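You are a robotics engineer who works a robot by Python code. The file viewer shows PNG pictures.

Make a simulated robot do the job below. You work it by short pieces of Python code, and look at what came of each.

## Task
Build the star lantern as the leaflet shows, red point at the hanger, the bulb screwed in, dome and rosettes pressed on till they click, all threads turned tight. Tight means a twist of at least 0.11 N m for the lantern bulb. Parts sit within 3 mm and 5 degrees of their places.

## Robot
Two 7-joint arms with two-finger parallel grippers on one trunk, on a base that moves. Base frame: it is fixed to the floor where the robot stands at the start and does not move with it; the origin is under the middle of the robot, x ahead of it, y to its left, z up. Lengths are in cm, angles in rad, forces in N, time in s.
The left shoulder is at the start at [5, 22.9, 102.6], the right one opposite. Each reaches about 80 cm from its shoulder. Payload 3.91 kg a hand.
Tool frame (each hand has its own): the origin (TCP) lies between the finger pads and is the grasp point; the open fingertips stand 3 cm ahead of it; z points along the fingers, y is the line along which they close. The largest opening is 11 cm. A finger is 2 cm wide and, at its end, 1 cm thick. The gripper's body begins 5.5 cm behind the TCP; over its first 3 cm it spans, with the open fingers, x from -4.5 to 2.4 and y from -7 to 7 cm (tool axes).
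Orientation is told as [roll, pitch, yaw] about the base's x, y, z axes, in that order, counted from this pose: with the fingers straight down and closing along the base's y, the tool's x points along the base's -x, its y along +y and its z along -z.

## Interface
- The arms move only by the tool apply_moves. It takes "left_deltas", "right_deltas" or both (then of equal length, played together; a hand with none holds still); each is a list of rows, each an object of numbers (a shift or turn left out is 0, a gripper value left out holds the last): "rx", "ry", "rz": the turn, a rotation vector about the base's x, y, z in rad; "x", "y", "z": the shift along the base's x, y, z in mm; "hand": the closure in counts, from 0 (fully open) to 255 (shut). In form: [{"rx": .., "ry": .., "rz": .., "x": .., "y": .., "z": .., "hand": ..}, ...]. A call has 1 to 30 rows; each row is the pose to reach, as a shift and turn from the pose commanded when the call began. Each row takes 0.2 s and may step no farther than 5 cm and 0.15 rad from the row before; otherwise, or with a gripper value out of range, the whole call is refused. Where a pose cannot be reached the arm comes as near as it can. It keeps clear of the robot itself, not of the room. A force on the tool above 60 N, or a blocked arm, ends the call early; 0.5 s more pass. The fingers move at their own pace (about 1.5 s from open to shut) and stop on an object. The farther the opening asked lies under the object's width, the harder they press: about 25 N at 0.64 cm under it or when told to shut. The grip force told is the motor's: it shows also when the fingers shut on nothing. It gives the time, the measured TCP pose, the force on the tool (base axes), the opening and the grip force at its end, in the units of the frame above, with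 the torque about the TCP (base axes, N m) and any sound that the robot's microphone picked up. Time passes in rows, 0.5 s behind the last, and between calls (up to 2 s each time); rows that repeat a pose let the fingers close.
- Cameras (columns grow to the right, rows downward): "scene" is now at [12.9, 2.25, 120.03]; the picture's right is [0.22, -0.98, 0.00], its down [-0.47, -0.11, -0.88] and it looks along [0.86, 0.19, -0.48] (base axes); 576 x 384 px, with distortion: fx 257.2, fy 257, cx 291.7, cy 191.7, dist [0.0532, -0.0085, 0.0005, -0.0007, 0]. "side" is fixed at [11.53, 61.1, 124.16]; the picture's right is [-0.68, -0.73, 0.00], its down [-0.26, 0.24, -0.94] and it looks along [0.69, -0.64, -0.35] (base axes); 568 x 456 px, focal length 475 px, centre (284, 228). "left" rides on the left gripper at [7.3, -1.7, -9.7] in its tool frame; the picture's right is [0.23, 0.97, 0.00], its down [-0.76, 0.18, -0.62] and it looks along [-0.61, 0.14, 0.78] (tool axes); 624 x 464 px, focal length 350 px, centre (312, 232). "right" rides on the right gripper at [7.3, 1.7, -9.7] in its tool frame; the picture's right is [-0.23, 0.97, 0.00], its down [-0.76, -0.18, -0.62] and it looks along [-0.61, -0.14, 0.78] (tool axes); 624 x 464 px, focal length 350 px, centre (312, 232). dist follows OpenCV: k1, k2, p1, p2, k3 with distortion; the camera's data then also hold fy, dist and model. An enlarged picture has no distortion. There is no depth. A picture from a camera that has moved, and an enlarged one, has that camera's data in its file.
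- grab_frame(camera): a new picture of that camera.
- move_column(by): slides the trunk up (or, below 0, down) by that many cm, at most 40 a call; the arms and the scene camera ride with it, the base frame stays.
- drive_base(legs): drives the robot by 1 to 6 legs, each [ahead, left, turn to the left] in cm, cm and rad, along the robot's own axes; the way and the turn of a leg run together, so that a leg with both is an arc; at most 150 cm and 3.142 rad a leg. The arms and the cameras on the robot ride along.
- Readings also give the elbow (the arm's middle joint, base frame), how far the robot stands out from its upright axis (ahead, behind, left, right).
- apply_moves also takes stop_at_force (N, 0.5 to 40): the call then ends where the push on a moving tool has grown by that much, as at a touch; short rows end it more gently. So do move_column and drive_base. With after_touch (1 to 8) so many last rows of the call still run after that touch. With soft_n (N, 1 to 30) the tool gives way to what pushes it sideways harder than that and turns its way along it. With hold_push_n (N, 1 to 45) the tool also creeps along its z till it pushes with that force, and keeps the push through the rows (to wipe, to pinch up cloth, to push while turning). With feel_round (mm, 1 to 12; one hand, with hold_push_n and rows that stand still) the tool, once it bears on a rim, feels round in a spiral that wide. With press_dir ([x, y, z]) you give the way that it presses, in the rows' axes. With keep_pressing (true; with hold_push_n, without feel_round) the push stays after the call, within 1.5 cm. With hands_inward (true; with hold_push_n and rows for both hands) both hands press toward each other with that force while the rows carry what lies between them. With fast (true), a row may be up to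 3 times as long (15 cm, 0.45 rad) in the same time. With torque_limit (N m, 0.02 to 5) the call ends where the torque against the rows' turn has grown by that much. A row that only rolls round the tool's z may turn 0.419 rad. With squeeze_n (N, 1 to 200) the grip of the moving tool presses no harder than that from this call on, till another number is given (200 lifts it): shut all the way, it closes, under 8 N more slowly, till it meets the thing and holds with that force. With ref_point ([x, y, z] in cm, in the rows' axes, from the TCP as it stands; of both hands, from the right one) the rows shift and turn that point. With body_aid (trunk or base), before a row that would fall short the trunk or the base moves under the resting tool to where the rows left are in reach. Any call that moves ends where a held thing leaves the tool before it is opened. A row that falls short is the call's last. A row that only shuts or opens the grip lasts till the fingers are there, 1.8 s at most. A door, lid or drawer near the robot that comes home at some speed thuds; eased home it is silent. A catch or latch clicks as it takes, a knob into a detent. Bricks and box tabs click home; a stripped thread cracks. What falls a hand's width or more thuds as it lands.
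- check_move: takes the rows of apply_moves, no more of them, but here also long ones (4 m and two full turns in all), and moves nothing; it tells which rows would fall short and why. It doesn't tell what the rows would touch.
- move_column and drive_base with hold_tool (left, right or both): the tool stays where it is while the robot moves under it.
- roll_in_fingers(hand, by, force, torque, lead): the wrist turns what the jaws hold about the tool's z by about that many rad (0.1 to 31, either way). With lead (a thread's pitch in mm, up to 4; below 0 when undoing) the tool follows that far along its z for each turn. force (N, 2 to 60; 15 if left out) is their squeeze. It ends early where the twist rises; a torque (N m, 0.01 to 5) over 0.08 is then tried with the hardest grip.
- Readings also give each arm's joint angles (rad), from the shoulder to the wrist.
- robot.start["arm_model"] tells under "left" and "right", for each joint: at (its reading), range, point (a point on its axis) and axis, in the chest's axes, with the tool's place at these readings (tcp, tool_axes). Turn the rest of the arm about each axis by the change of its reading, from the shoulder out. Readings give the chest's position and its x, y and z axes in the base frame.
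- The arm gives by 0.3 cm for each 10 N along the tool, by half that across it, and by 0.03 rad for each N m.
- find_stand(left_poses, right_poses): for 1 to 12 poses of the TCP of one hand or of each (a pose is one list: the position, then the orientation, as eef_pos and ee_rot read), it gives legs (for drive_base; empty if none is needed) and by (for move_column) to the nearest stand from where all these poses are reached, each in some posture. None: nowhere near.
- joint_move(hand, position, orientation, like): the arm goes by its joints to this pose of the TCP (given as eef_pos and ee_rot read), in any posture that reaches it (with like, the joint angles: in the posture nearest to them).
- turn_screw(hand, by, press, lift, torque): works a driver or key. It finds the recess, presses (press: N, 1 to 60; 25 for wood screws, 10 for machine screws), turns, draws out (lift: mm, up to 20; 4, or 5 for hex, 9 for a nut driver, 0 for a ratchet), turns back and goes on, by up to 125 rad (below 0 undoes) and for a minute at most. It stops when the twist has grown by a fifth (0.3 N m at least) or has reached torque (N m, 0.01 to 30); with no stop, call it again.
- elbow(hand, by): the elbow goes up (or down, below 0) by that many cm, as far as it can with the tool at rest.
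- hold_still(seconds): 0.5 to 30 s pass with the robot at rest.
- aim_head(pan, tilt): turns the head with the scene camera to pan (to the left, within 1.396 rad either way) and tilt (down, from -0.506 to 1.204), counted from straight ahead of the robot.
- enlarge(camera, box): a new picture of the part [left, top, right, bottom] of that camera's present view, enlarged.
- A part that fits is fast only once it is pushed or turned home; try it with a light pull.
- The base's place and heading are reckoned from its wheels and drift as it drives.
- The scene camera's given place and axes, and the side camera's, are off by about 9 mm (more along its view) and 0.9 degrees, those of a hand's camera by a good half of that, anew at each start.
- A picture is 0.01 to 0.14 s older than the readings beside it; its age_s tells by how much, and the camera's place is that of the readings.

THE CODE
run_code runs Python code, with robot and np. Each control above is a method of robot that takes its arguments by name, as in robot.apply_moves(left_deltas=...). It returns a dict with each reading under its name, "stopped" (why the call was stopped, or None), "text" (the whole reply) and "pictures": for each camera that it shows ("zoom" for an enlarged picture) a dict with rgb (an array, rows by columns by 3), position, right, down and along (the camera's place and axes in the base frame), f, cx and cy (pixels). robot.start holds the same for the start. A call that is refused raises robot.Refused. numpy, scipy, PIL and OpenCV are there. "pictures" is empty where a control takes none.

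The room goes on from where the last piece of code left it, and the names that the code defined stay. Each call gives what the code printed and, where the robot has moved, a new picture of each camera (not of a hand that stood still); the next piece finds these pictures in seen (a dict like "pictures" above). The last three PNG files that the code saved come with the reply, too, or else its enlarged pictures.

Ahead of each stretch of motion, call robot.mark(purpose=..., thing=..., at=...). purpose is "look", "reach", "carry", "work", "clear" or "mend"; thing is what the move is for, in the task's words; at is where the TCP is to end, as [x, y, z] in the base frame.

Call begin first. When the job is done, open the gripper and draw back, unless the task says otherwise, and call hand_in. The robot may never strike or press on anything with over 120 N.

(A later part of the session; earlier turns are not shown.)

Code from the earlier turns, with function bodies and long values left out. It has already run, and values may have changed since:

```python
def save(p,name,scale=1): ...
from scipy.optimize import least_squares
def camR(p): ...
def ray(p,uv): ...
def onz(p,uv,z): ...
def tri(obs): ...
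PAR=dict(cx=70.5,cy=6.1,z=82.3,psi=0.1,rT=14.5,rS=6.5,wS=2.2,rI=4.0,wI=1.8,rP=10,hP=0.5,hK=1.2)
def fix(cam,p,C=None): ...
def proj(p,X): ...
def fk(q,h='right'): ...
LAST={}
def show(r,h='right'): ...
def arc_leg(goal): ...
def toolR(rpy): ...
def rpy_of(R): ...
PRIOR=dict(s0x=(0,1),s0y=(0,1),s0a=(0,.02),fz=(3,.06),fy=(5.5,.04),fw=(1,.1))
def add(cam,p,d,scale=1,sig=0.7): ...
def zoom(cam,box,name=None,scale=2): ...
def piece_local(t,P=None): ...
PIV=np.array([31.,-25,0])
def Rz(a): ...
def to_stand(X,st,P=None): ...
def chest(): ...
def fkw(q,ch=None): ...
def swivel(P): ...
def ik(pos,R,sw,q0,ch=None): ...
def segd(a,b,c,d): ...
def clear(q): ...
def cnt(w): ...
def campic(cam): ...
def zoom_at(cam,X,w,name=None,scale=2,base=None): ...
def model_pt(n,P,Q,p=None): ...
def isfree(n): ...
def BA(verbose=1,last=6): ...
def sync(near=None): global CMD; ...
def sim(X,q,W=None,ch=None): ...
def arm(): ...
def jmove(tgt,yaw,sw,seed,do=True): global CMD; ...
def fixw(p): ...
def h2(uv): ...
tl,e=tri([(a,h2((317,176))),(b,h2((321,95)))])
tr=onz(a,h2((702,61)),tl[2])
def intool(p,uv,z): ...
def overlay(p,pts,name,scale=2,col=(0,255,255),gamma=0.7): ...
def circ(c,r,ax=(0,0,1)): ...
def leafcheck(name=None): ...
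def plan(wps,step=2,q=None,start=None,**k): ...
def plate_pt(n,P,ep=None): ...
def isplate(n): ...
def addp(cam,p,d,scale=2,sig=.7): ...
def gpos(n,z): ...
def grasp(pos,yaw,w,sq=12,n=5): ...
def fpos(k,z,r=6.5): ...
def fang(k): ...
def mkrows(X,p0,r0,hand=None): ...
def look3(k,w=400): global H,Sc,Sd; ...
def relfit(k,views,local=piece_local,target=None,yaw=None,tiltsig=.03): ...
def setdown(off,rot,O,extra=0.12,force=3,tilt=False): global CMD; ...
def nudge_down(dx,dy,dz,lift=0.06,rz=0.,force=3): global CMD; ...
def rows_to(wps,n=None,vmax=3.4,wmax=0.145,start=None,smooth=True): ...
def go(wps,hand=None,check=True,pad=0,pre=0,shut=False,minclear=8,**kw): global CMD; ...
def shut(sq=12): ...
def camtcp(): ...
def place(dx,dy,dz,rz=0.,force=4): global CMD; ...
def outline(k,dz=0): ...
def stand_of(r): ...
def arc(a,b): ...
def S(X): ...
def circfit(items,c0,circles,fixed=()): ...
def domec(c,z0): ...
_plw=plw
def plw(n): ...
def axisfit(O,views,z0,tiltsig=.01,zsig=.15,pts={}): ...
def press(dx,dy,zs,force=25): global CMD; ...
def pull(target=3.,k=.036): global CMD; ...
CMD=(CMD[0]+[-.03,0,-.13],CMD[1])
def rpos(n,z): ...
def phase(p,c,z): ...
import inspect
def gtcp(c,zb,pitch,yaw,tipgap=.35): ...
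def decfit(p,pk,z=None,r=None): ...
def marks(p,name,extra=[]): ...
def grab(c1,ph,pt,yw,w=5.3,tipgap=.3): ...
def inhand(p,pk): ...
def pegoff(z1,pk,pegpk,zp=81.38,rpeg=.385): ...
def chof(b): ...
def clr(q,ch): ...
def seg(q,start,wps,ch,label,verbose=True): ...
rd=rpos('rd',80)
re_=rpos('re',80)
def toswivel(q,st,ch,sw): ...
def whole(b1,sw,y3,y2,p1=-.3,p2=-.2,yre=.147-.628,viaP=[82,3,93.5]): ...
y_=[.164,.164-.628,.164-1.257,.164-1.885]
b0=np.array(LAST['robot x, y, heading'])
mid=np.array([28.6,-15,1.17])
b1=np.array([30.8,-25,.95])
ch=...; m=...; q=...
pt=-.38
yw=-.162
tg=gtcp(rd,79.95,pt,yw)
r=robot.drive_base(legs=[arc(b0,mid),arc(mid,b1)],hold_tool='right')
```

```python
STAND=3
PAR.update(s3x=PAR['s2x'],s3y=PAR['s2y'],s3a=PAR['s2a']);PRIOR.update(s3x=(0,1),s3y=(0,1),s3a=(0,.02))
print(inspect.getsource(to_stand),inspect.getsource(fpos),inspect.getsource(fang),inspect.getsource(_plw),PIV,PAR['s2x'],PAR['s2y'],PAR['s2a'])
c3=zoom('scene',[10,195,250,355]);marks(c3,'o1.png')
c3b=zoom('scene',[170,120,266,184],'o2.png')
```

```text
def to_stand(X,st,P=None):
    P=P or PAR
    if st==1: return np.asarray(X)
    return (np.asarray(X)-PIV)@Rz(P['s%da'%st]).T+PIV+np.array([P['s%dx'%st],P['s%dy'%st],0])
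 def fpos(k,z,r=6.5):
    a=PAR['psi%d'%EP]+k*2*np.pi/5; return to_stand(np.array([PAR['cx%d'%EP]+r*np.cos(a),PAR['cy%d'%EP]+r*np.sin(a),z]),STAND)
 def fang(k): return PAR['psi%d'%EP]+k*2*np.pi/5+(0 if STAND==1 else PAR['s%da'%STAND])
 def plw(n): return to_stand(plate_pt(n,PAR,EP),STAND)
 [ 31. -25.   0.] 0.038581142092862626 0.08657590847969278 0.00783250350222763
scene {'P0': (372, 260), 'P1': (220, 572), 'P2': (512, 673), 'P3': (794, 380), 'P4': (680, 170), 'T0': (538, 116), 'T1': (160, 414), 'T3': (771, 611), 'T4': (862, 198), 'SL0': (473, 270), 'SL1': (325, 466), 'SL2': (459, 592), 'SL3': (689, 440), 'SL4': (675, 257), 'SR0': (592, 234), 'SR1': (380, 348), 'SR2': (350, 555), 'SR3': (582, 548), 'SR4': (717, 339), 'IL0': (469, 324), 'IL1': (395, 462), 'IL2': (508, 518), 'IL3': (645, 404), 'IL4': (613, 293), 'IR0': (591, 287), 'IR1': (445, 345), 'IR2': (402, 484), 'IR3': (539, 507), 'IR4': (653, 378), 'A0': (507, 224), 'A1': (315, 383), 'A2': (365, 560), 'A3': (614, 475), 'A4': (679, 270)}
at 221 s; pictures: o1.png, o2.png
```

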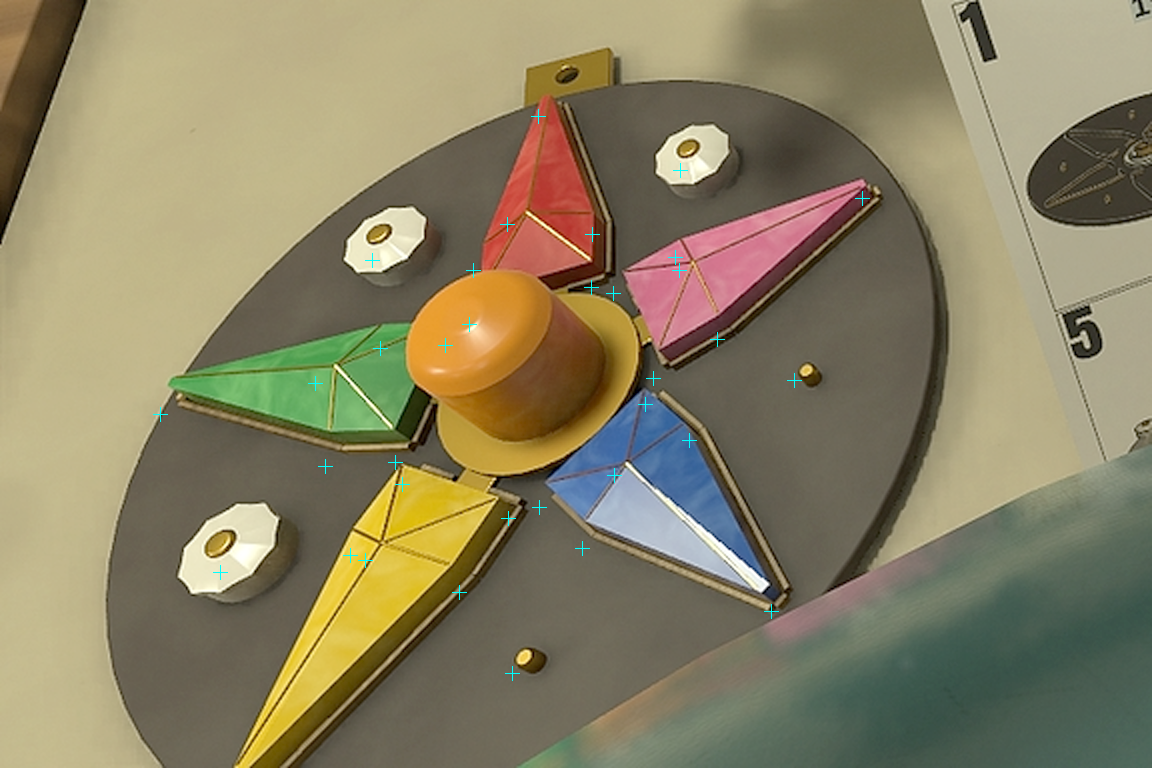

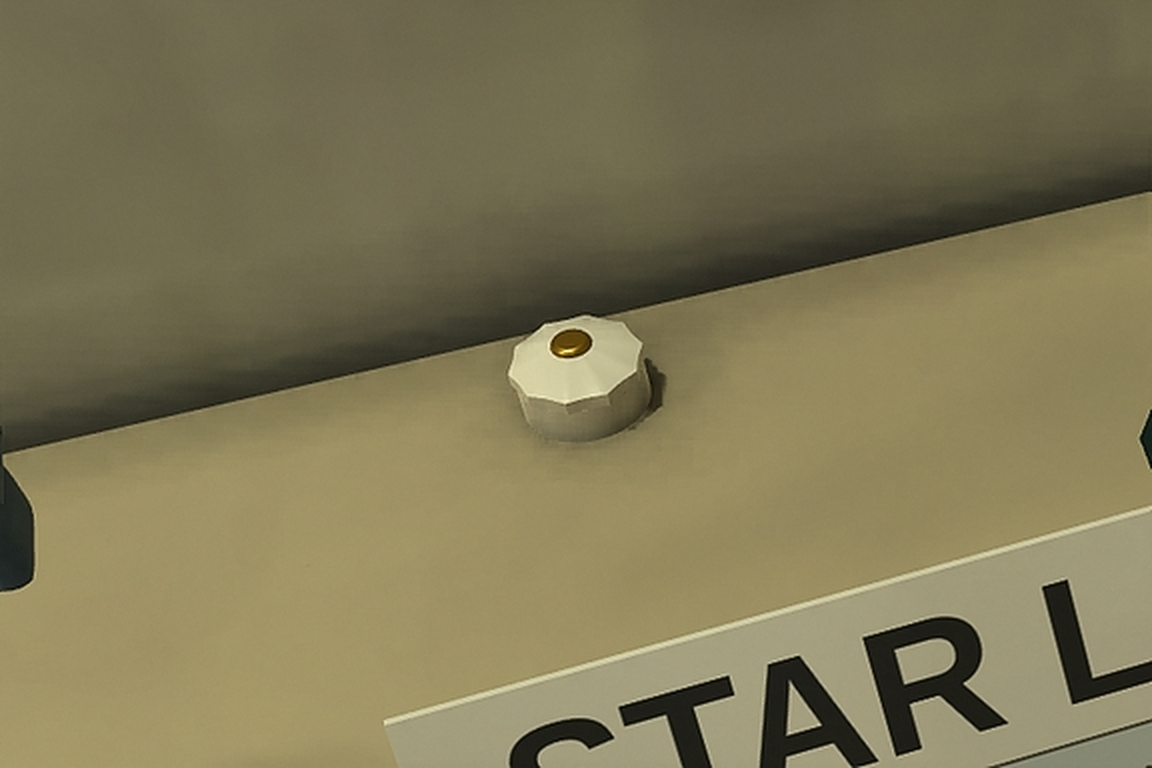

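```python
pk3={'P2':(525,657),'P3':(806,371),'T1':(180,397),'T3':(780,600),'T4':(876,191),'SL1':(343,448),'SR0':(609,224),'SL3':(703,430),'SR3':(596,535),'A0':(528,213),'A1':(336,366),'A2':(383,543),'A3':(626,461),'A4':(694,264)}
q_=fix('scene',c3);qb=fix('scene',c3b)
def f(x):
    PAR.update(s3x=x[0],s3y=x[1],s3a=x[2])
    d=(proj(q_,np.array([plw(n) for n in pk3]))-h2(list(pk3.values())))/np.array([[2. if n[0]=='A' else 1] for n in pk3])
    return np.r_[d.ravel(),(proj(qb,rpos('rd',81.95))-h2((571,343)))/3]
s=least_squares(f,[0,0,0.],x_scale=[1,1,.01]);print(s.x,f(s.x).round(1))
LT0=S(tl);LT1=S(tr);print(LT0,LT1,'corner check',(proj(qb,LT0)+.5)*2);print('hanger',fang(0),plw('P2'),plw('P3'))
rd=rpos('rd',80);re_=rpos('re',80);print(rd,re_)
q=toswivel(np.array(LAST['right_joint angles']),CMD,None,.85)
r=robot.elbow(hand='right',by=11);show(r);arm();sync()
```

```text
[ 0.074  0.092 -0.007] [ 0.2  0.5  0.3 -0.   0.6 -0.6  0.7 -0.1 -0.1  0.1 -0.2  0.6 -0.5 -0.4 -0.5 -0.4 -0.2  0.1 -0.9 -0.3 -0.7  0.3 -0.4  0.1  0.4  0.5 -0.1 -0.9  0.6 -0.1]
[ 72.495 -15.205 106.325] [ 80.369 -56.968 106.325] corner check [386.828 723.688]
hanger 0.14961628612157946 [59.069  5.509 82.258] [69.139 -4.712 82.258]
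[110.201 -12.918  80.   ] [108.135 -45.813  80.   ]
   elbow 1.59->0.85 dz 11.5 err 0.00 [ 1.86  0.62 -2.46  1.33 -1.41  0.94 -1.59]
t 222.9 stopped None | pos [92.59, -0.11, 95.1] rot [0.004, -0.253, 0.005] F [-0.1, 0.3, -1.1] T [-0.04, 0.03, -0.02] open 5.21 grip 0.1
   q [1.827, 0.646, -2.393, 1.323, -1.456, 0.976, -1.583] elbow [81.69, -25.24, 128.77] base [30.68, -24.97, 0.932] chest [31.14, -25.03, 123.75]
   >> stops so far: 2
swivel 0.91 clear [21.  19.2 22.5]
at 223 s; pictures: scene, side
```

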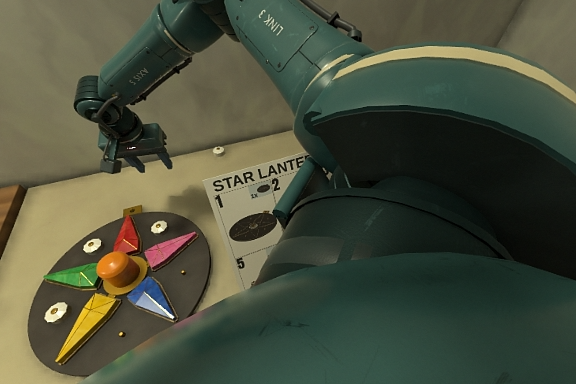

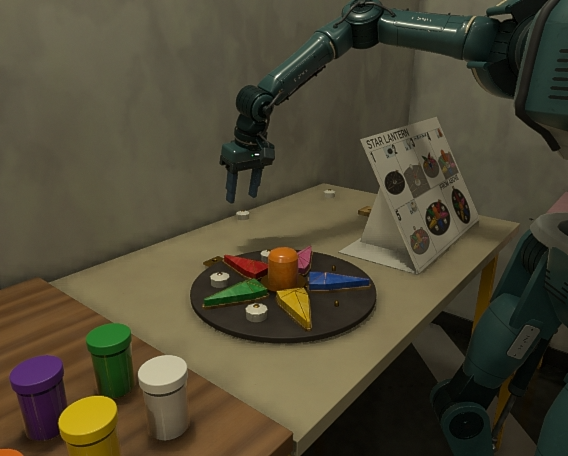

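```python
pt=-.45;yw=np.radians(-10.15);ca=rd;tg=gtcp(ca,79.95,pt,yw,.3);print(tg)
W=[([103.5,-9.5,90],[0,-.43,-.14]),(tg+[-1.1,.15,2.9],[0,pt,yw])]
q=plan(W)
robot.mark(purpose='reach',thing='rosette',at=[float(v) for v in tg])
r=go(W,minclear=11);arm()
a1=zoom_at('right',[ca[0],ca[1],82],260,'a1.png'); a2=zoom_at('side',[ca[0],ca[1],86],120,'a2.png');print(camtcp())
```

```text
[109.043 -12.711  83.386]
1 [93.9 -1.3 94.5 -0. ] [ 1.82  0.67 -2.41  1.32 -1.48  0.96 -1.57] 0.000 [ 82. -26. 129.] sw 0.89 [20.9 19.  22.3]
3 [98.1 -4.9 92.5 -0.1] [ 1.79  0.72 -2.47  1.28 -1.55  0.89 -1.55] 0.000 [ 82. -27. 128.] sw 0.85 [20.1 19.  22.4]
5 [102.8  -8.9  90.2  -0.1] [ 1.72  0.76 -2.5   1.17 -1.6   0.82 -1.55] 0.000 [ 83. -28. 126.] sw 0.79 [18.9 18.6 23.9]
7 [106.6 -11.6  87.4  -0.2] [ 1.6   0.76 -2.48  0.99 -1.55  0.75 -1.64] 0.000 [ 83. -28. 123.] sw 0.73 [16.8 17.3 26.5]
9 [107.9 -12.6  86.3  -0.2] [ 1.54  0.75 -2.46  0.9  -1.51  0.73 -1.7 ] 0.000 [ 83. -28. 121.] sw 0.72 [15.6 16.3 27.8]
every row is in reach
rows 9 sim clear [15.6 16.3 22.2] end q [ 1.54  0.75 -2.46  0.9  -1.51  0.73 -1.7 ]
t 225.1 stopped None | pos [108.0, -12.62, 86.1] rot [-0.004, -0.446, -0.17] F [0.3, 0.2, 0.0] T [0.01, 0.05, -0.02] open 5.21 grip 0.1
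   q [1.4, 0.822, -2.105, 0.88, -1.742, 0.855, -1.731] elbow [82.82, -29.88, 119.05] base [30.68, -24.97, 0.932] chest [31.13, -25.02, 123.7]
   >> right joints allow a turn about the tool's z of: [4.712, -1.222]
   >> stops so far: 2
swivel 1.00 clear [13.6 14.5 27.9]
[108.061 -12.589  86.152]
at 225 s; pictures: scene, right, side, a1.png, a2.png
```

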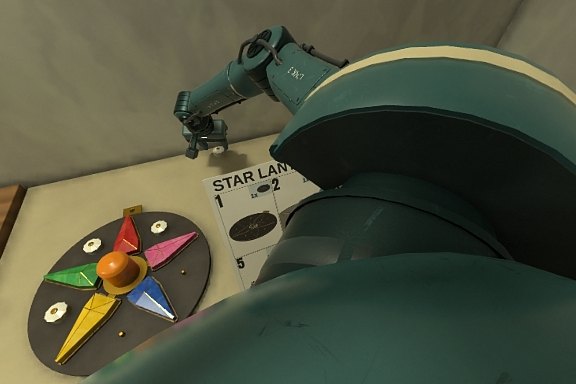

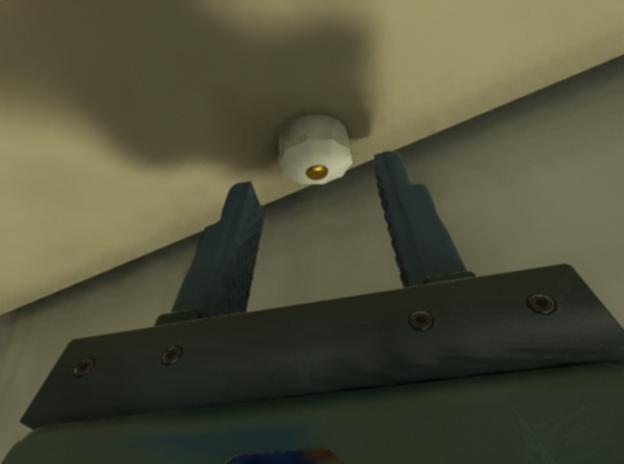

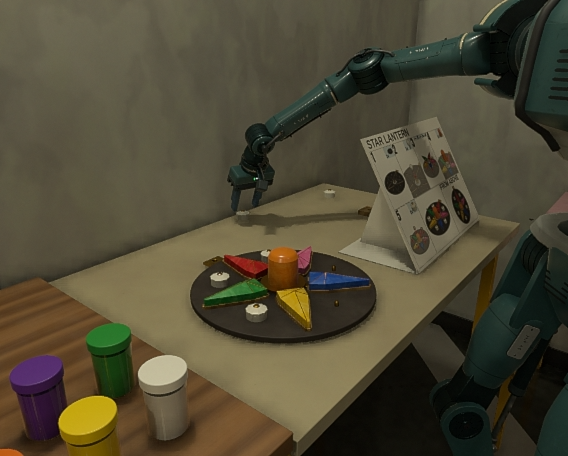

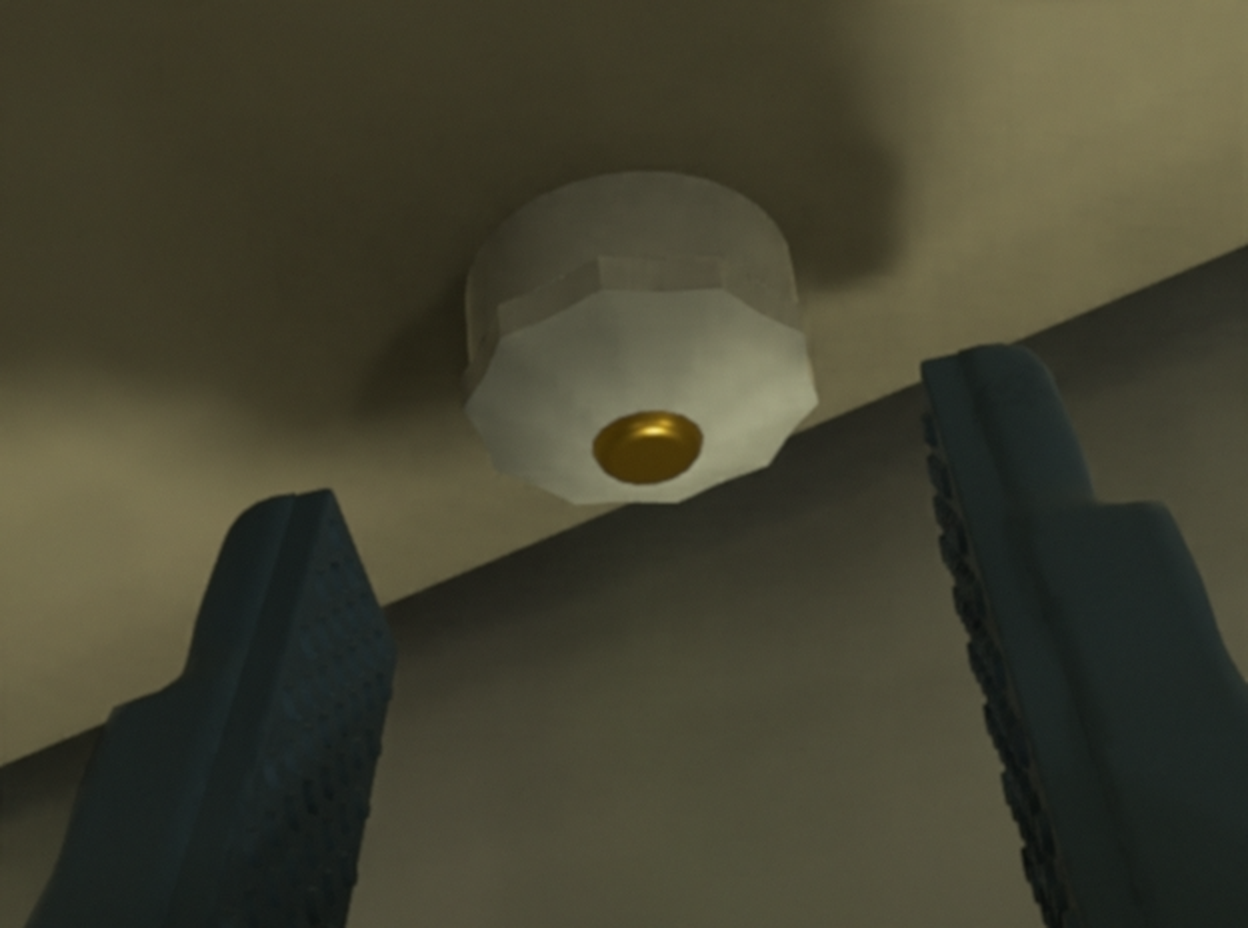

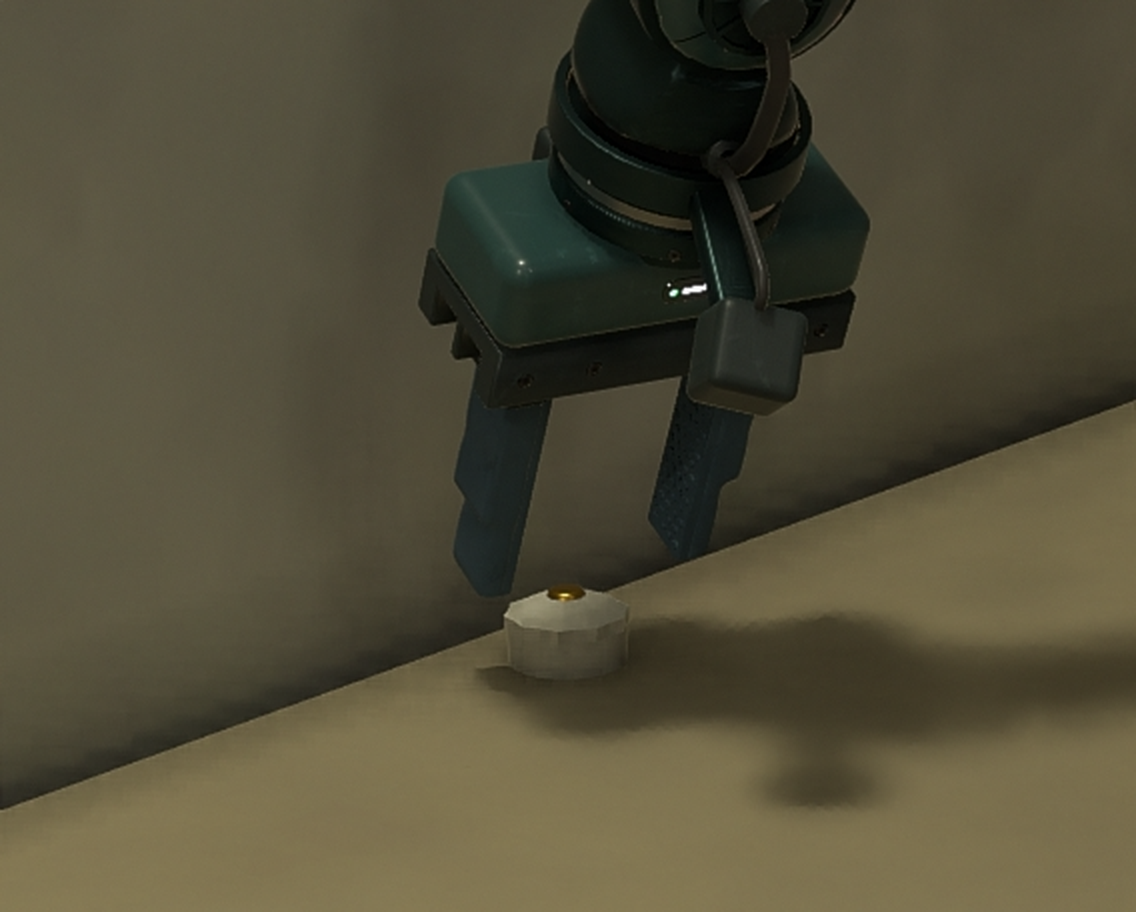

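```python
pk=[(601,290),(722,289),(804,333),(818,402),(769,465),(678,502),(575,504),(496,468),(466,408),(501,338)]
c1,ph=decfit(a1,pk,r=1.868)
r=grab(c1,ph,pt,yw,w=5.2,tipgap=.3);arm()
print(camtcp())
a1=zoom_at('right',[ca[0],ca[1],81.5],260,'a1.png')
ys=fang(0)-np.radians(72);rp=[0,pt,ys];s_=gtcp(plw('P3'),81.38,pt,ys)
for name,pos in[('via',np.array([84,1,93.5])),('above',s_+[0,0,5]),('seat',s_)]:
    q=np.array([1.68,.22,-2.49,1.61,-1.36,1.09,.13])
    for sw in(.8,1.,1.2,1.4,1.6):
        q,e,P_=ik(pos,toolR(rp),sw,q);print(name,sw,'%.2f'%e,q.round(2),clr(q,None).round(1))
```

```text
decagon c [110.392 -13.069] r 1.868 z 81.33 phase 26.4 rms 0.011
target [109.16  -12.855  83.437] yaw -0.16821570074548664 from [107.943 -12.561  86.286] err [ 0.119 -0.028 -0.135]
rows 4 sim clear [11.5 12.2 28.3] end q [ 1.3   0.76 -2.07  0.71 -1.67  0.79 -1.83]
t 227.2 stopped None | pos [109.18, -12.88, 83.29] rot [-0.003, -0.456, -0.164] F [-0.1, 1.0, 0.7] T [0.03, -0.01, -0.02] open 3.56 grip 25.0
   q [1.295, 0.749, -2.066, 0.696, -1.676, 0.792, -1.833] elbow [81.97, -28.34, 116.04] base [30.68, -24.97, 0.932] chest [31.12, -25.01, 123.7]
   >> right joints allow a turn about the tool's z of: [4.887, -1.047]
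   >> stops so far: 2
swivel 0.97 clear [11.3 12.1 29.4]
[109.219 -12.819  83.353]
via 0.8 0.00 [ 1.74  0.34 -2.42  1.18 -1.25  1.35 -0.42] [20.2 17.8 22.4 28.8]
via 1.0 0.00 [ 1.66  0.41 -2.22  1.18 -1.42  1.46 -0.4 ] [18.4 16.5 22.4 28.8]
via 1.2 0.00 [ 1.55  0.47 -2.01  1.18 -1.59  1.57 -0.39] [16.3 15.  22.4 28.8]
via 1.4 0.00 [ 1.44  0.5  -1.78  1.18 -1.75  1.68 -0.4 ] [13.9 13.3 22.4 28.8]
via 1.6 0.00 [ 1.31  0.51 -1.56  1.18 -1.92  1.79 -0.43] [11.3 11.4 22.4 28.8]
above 0.8 0.00 [ 1.79  0.23 -2.45  1.68 -1.3   1.19  0.11] [21.5 15.4 18.1 25.2]
above 1.0 0.00 [ 1.68  0.34 -2.28  1.68 -1.44  1.34  0.14] [19.  13.5 18.1 25.2]
above 1.2 0.00 [ 1.55  0.42 -2.1   1.68 -1.57  1.49  0.15] [16.2 11.4 18.1 25.2]
above 1.4 0.00 [ 1.41  0.48 -1.9   1.68 -1.71  1.64  0.14] [12.9  8.9 18.1 25.2]
above 1.6 0.00 [ 1.24  0.52 -1.68  1.68 -1.84  1.79  0.11] [ 9.4  6.3 18.1 25.2]
seat 0.8 0.00 [ 1.66  0.2  -2.47  1.57 -1.36  1.14  0.12] [18.4 13.  20.3 27.1]
seat 1.0 0.00 [ 1.56  0.3  -2.3   1.57 -1.5   1.28  0.14] [16.  10.8 20.3 27.1]
seat 1.2 0.00 [ 1.44  0.38 -2.12  1.57 -1.64  1.42  0.14] [13.3  8.5 20.3 27.1]
seat 1.4 0.00 [ 1.31  0.44 -1.92  1.57 -1.78  1.57  0.12] [10.2  6.  20.3 27.1]
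seat 1.6 0.00 [ 1.16  0.48 -1.71  1.57 -1.92  1.7   0.08] [ 6.9  3.4 20.3 27.1]
at 227 s; pictures: scene, right, side, a1.png
```

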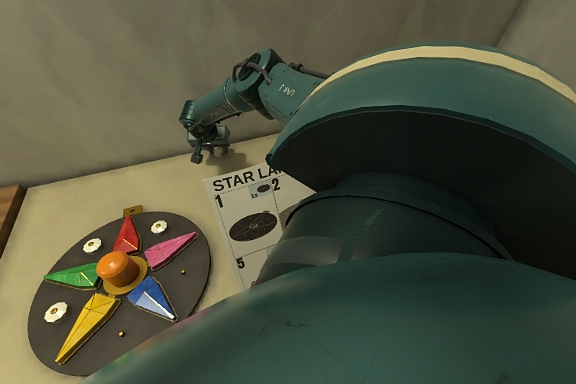

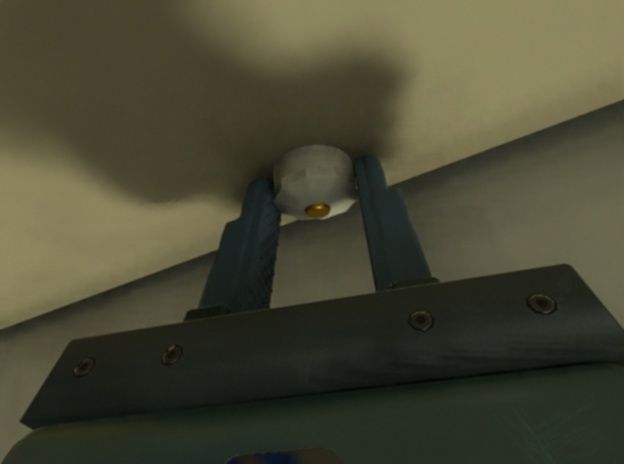

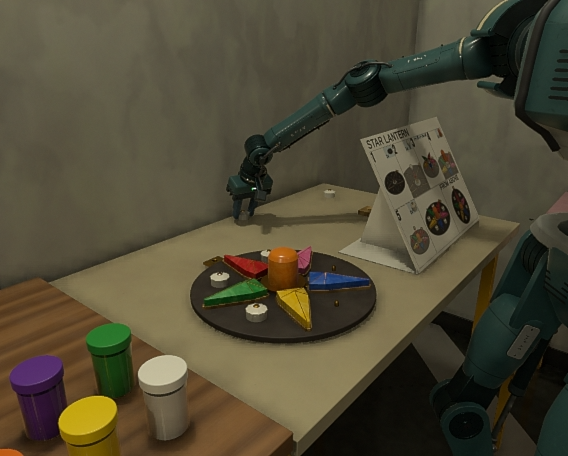

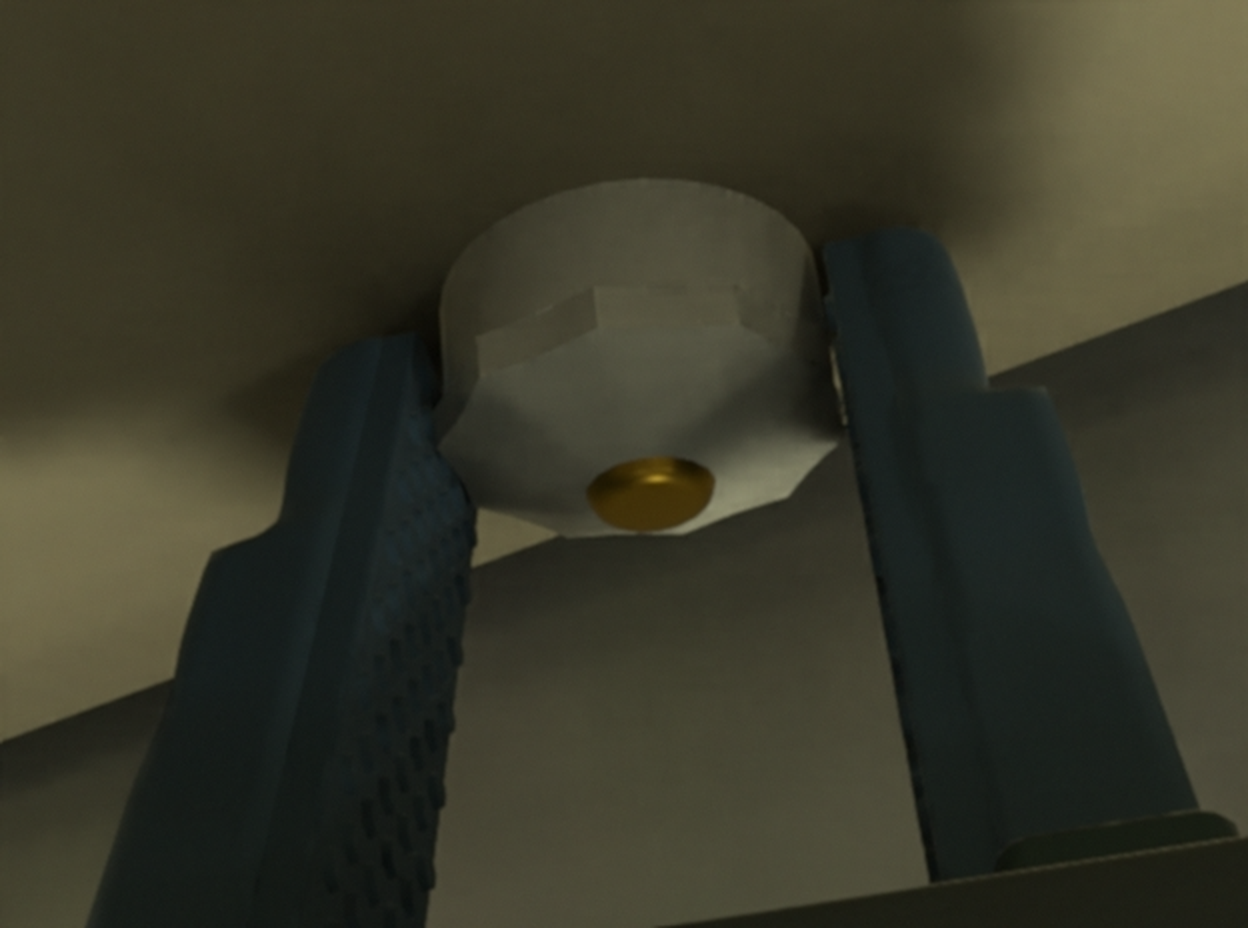

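```python
pk=[(597,326),(741,324),(789,497),(685,534),(566,537),(474,505),(437,445),(481,376)]
oh=inhand(a1,pk)
P=plw('P3');pt=-.454
rp=[0,pt,ys];seat=np.array([P[0],P[1],81.35])-toolR(rp)@oh;print(seat)
p0=CMD[0].copy()
W=[(p0+[-1.3,.3,3.6],[0,pt,yw-.03]),([96,-4,92.5],[0,pt,-.6]),([83,.5,93.5],[0,pt,-1.0]),(seat+[2,.7,8],rp),(seat+[0,0,6.5],rp)]
q=plan(W)
robot.mark(purpose='carry',thing='rosette',at=[float(v) for v in seat])
r=go(W,minclear=11);arm();leafcheck()
a1=zoom('right',[0,0,624,464]); a2=zoom_at('side',P+[0,0,3],130);a3=zoom_at('scene',P+[0,0,2],96)
marks(a1,'o1.png');marks(a2,'o2.png');marks(a3,'o3.png')
print(camtcp(),CMD[0])
```

```text
decagon c [110.214 -13.046] r 1.868 z 81.42 phase 26.0 rms 0.009
bottom centre in tool [ 0.542 -0.057  3.466] tips above bottom 0.24
[68.728 -3.763 84.702]
1 [108.5 -12.6  85.1  -0.2] [ 1.36  0.8  -2.09  0.82 -1.73  0.84 -1.74] 0.000 [ 83. -29. 118.] sw 0.99 [12.8 13.7 28.4]
3 [104.8 -10.4  88.4  -0.3] [ 1.49  0.82 -2.13  1.03 -1.81  1.   -1.46] 0.000 [ 83. -30. 121.] sw 1.04 [15.1 15.9 25.5]
5 [99.8 -6.7 90.8 -0.5] [ 1.55  0.75 -2.13  1.15 -1.81  1.18 -1.18] 0.000 [ 83. -27. 122.] sw 1.08 [16.3 16.6 23.4]
7 [94.3 -3.5 92.5 -0.7] [ 1.59  0.66 -2.1   1.21 -1.76  1.34 -0.92] 0.000 [ 82. -25. 123.] sw 1.12 [16.9 16.2 22.7]
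9 [88.1 -1.3 93.1 -0.8] [ 1.59  0.57 -2.07  1.26 -1.69  1.47 -0.64] 0.000 [ 81. -22. 123.] sw 1.15 [17.  15.2 21.7]
11 [81.8 -0.2 93.4 -1. ] [ 1.58  0.5  -2.04  1.35 -1.62  1.55 -0.36] 0.000 [ 80. -20. 123.] sw 1.19 [16.9 14.6 20.3]
13 [75.5 -1.7 93.  -1.1] [ 1.58  0.5  -2.03  1.54 -1.6   1.57 -0.1 ] 0.000 [ 80. -20. 123.] sw 1.23 [16.9 13.3 17.7]
15 [70.4 -3.2 92.2 -1.1] [ 1.56  0.47 -2.02  1.67 -1.59  1.57  0.09] 0.000 [ 80. -19. 123.] sw 1.25 [16.4 12.1 17.1]
17 [68.7 -3.8 91.2 -1.1] [ 1.54  0.46 -2.03  1.7  -1.6   1.56  0.15] 0.000 [ 79. -19. 122.] sw 1.26 [15.9 11.4 17.4]
every row is in reach
rows 17 sim clear [12.8 11.4 17.1] end q [ 1.54  0.46 -2.03  1.7  -1.6   1.56  0.15]
t 231.1 stopped None | pos [68.66, -3.75, 91.04] rot [-0.006, -0.456, -1.107] F [0.4, 0.0, 0.1] T [-0.04, 0.0, -0.05] open 3.56 grip 25.0
   q [1.539, 0.445, -2.042, 1.682, -1.585, 1.543, 0.141] elbow [78.91, -18.94, 121.97] base [30.68, -24.97, 0.932] chest [31.15, -25.18, 123.78]
   >> right joints allow a turn about the tool's z of: [2.793, -3.142]
   >> stops so far: 2
swivel 1.25 clear [16.  11.4 17.6]
leaflet shift px (15 px = 1 cm) [(0, 0, 1.0), (0, 0, 0.99), (0, 0, 1.0)]
right {'P3': (609, 176), 'P4': (1220, 25), 'T3': (181, 87), 'T4': (866, 270), 'SR4': (776, 47), 'A4': (933, 97)}
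side {'P2': (593, 884), 'P3': (565, 579), 'T3': (883, 744), 'T4': (361, 445), 'SL2': (353, 882), 'SL3': (481, 678), 'SL4': (137, 564), 'SR3': (487, 795), 'SR4': (357, 600), 'IL1': (1, 834), 'IL2': (308, 812), 'IL3': (345, 675), 'IL4': (90, 617), 'IR0': (39, 623), 'IR2': (55, 845), 'IR3': (342, 791), 'IR4': (314, 654), 'A2': (226, 793), 'A3': (496, 631), 'A4': (250, 482)}
scene {'P3': (592, 440), 'SL3': (335, 583), 'SL4': (306, 134), 'SR0': (103, 76), 'SR4': (407, 336), 'IL3': (228, 493), 'IL4': (153, 220), 'IR0': (100, 205), 'IR4': (248, 430), 'A3': (152, 667), 'A4': (314, 167)}
[68.652 -3.662 91.051] [68.728 -3.763 91.202]
at 231 s; pictures: scene, right, side, o1.png, o2.png, o3.png
```

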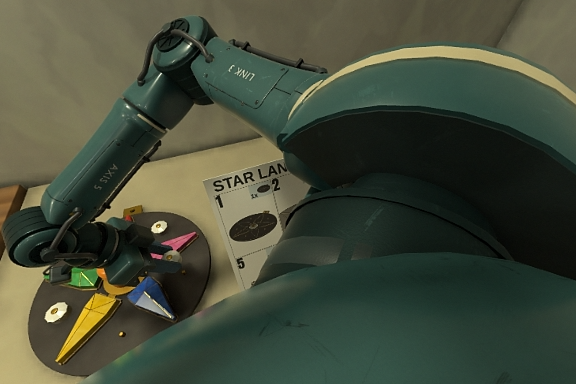

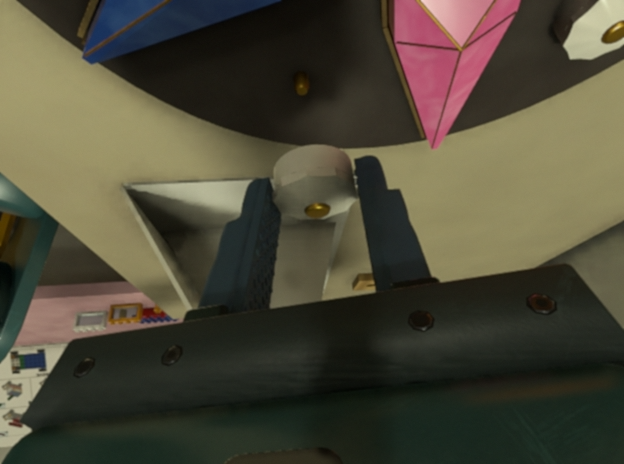

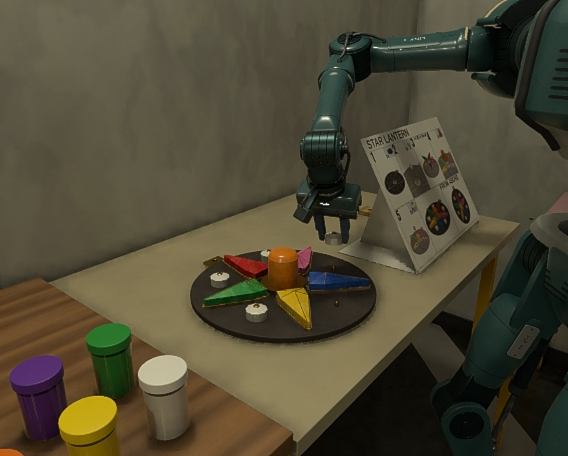

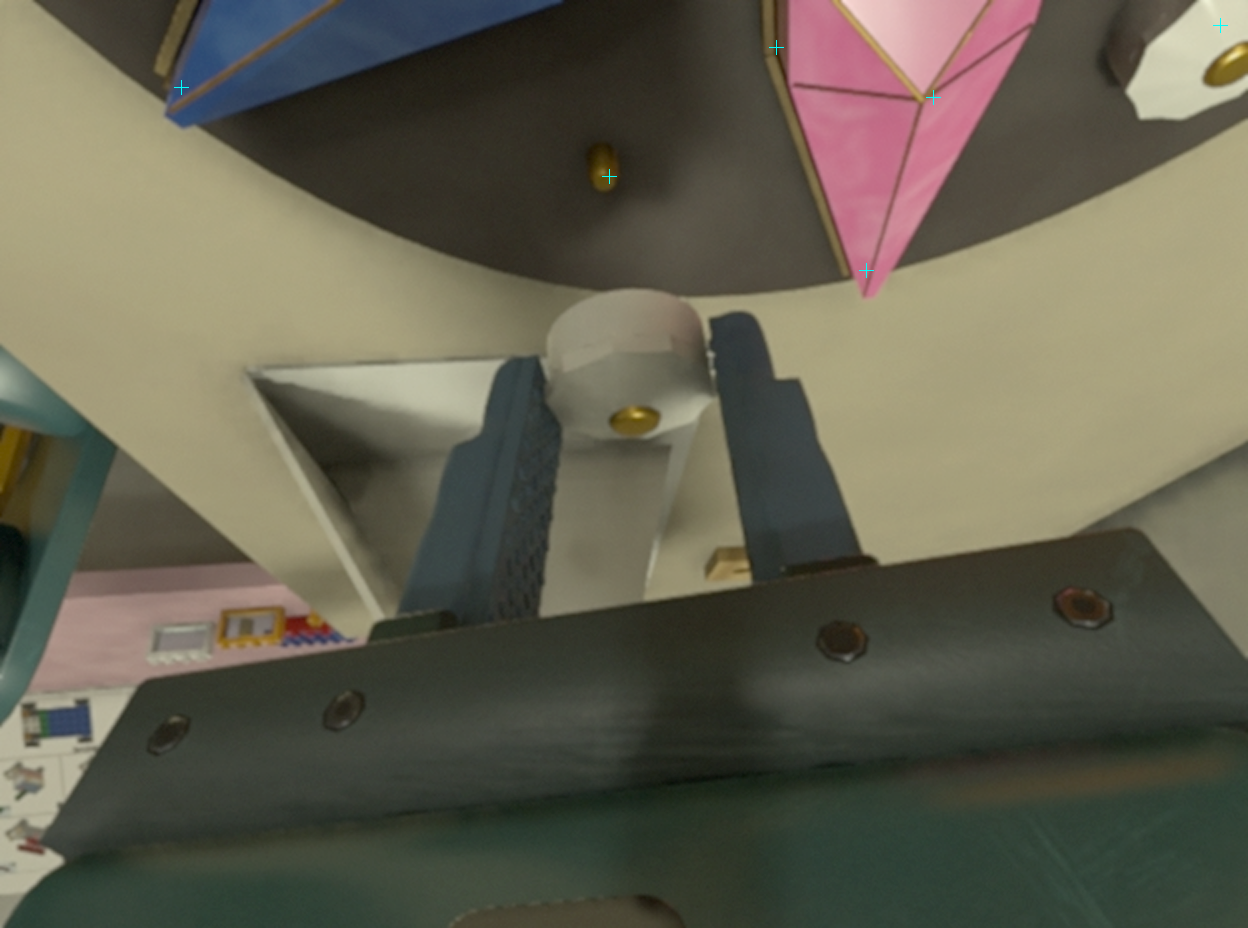

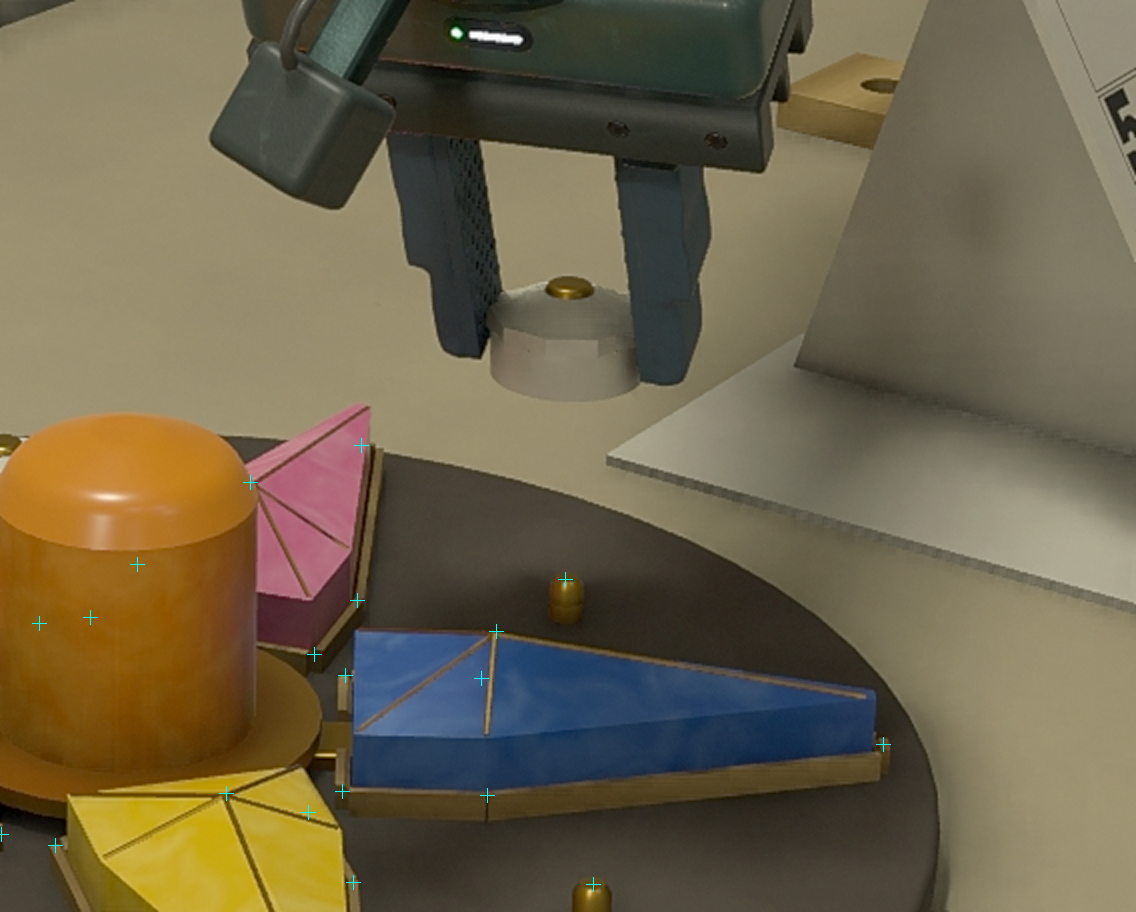

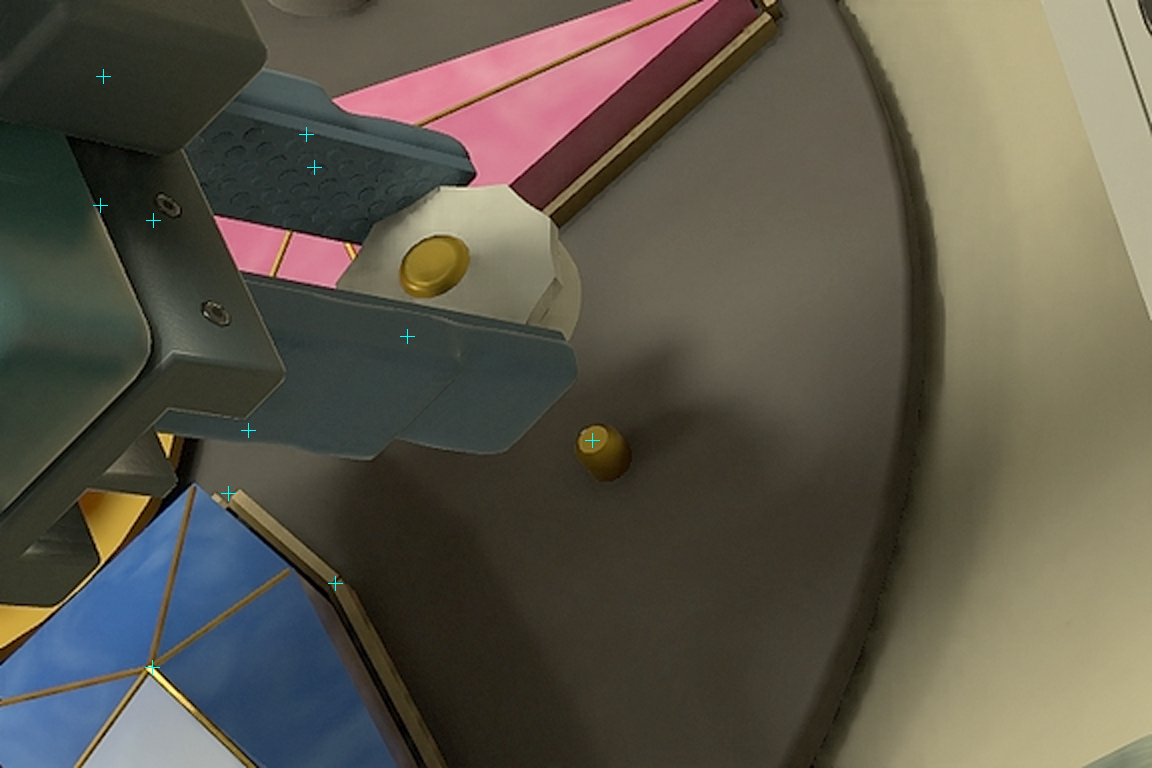

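```python
B,e=tri([(fixw(a2),h2((569.5,288))),(fixw(a3),h2((435,266)))]);Pm,e2=tri([(fixw(a2),h2((566.5,579))),(fixw(a3),h2((594,439)))]);print(B-Pm,e,e2,Pm-P)
r=robot.elbow(hand='right',by=4);show(r);arm()
d=B-Pm
r=go([(CMD[0]+[-d[0],-d[1],-4.15],CMD[1])],n=4,minclear=9.5);arm()
a1=zoom('right',[0,0,624,464]); a2=zoom_at('side',P+[0,0,1],95);a3=zoom_at('scene',P+[0,0,1],96)
marks(a1,'o1.png');marks(a2,'o2.png');marks(a3,'o3.png')
print(camtcp(),CMD[0])
```

```text
[-0.01   0.267  7.35 ] [0.008 0.008] [0.016 0.016] [-0.    -0.039 -0.006]
t 232.1 stopped None | pos [68.69, -3.76, 91.04] rot [-0.007, -0.455, -1.106] F [0.3, -0.2, -0.4] T [-0.02, -0.01, 0.0] open 3.56 grip 24.8
   q [1.698, 0.353, -2.26, 1.686, -1.429, 1.37, 0.131] elbow [77.24, -16.75, 126.2] base [30.68, -24.97, 0.932] chest [31.23, -25.07, 123.72]
   >> stops so far: 2
swivel 1.02 clear [19.4 14.  17.6]
rows 4 sim clear [17.4 11.8 17.9] end q [ 1.61  0.32 -2.29  1.63 -1.49  1.31  0.15]
t 233.3 stopped None | pos [68.97, -4.18, 87.06] rot [-0.007, -0.457, -1.106] F [-0.3, -0.2, 0.1] T [-0.03, 0.01, 0.02] open 3.56 grip 24.8
   q [1.553, 0.377, -2.194, 1.632, -1.553, 1.393, 0.143] elbow [78.21, -17.12, 121.82] base [30.68, -24.97, 0.933] chest [31.11, -25.14, 123.59]
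   >> right joints allow a turn about the tool's z of: [2.793, -3.142]
   >> stops so far: 2
swivel 1.11 clear [15.8 10.5 18.9]
right {'P3': (625, 285), 'T3': (131, 203), 'T4': (904, 363), 'SL3': (593, 76), 'SL4': (1127, 82), 'SR4': (822, 154), 'A3': (475, 44), 'A4': (1010, 225)}
side {'P3': (569, 516), 'T3': (1005, 743), 'T4': (291, 334), 'SL3': (455, 652), 'SR3': (463, 812), 'SR4': (285, 545), 'IL2': (218, 836), 'IL3': (268, 648), 'IR3': (265, 806), 'IR4': (226, 620), 'A2': (106, 810), 'A3': (475, 588), 'A4': (138, 383)}
scene {'P3': (575, 421), 'SL3': (316, 565), 'SL4': (288, 114), 'SR0': (84, 56), 'SR4': (389, 317), 'IL3': (209, 474), 'IL4': (134, 201), 'IR0': (81, 185), 'IR4': (229, 411), 'A3': (132, 649), 'A4': (295, 147)}
[68.825 -4.131 87.072] [68.738 -4.03  87.052]
at 233 s; pictures: scene, right, side, o1.png, o2.png, o3.png
```

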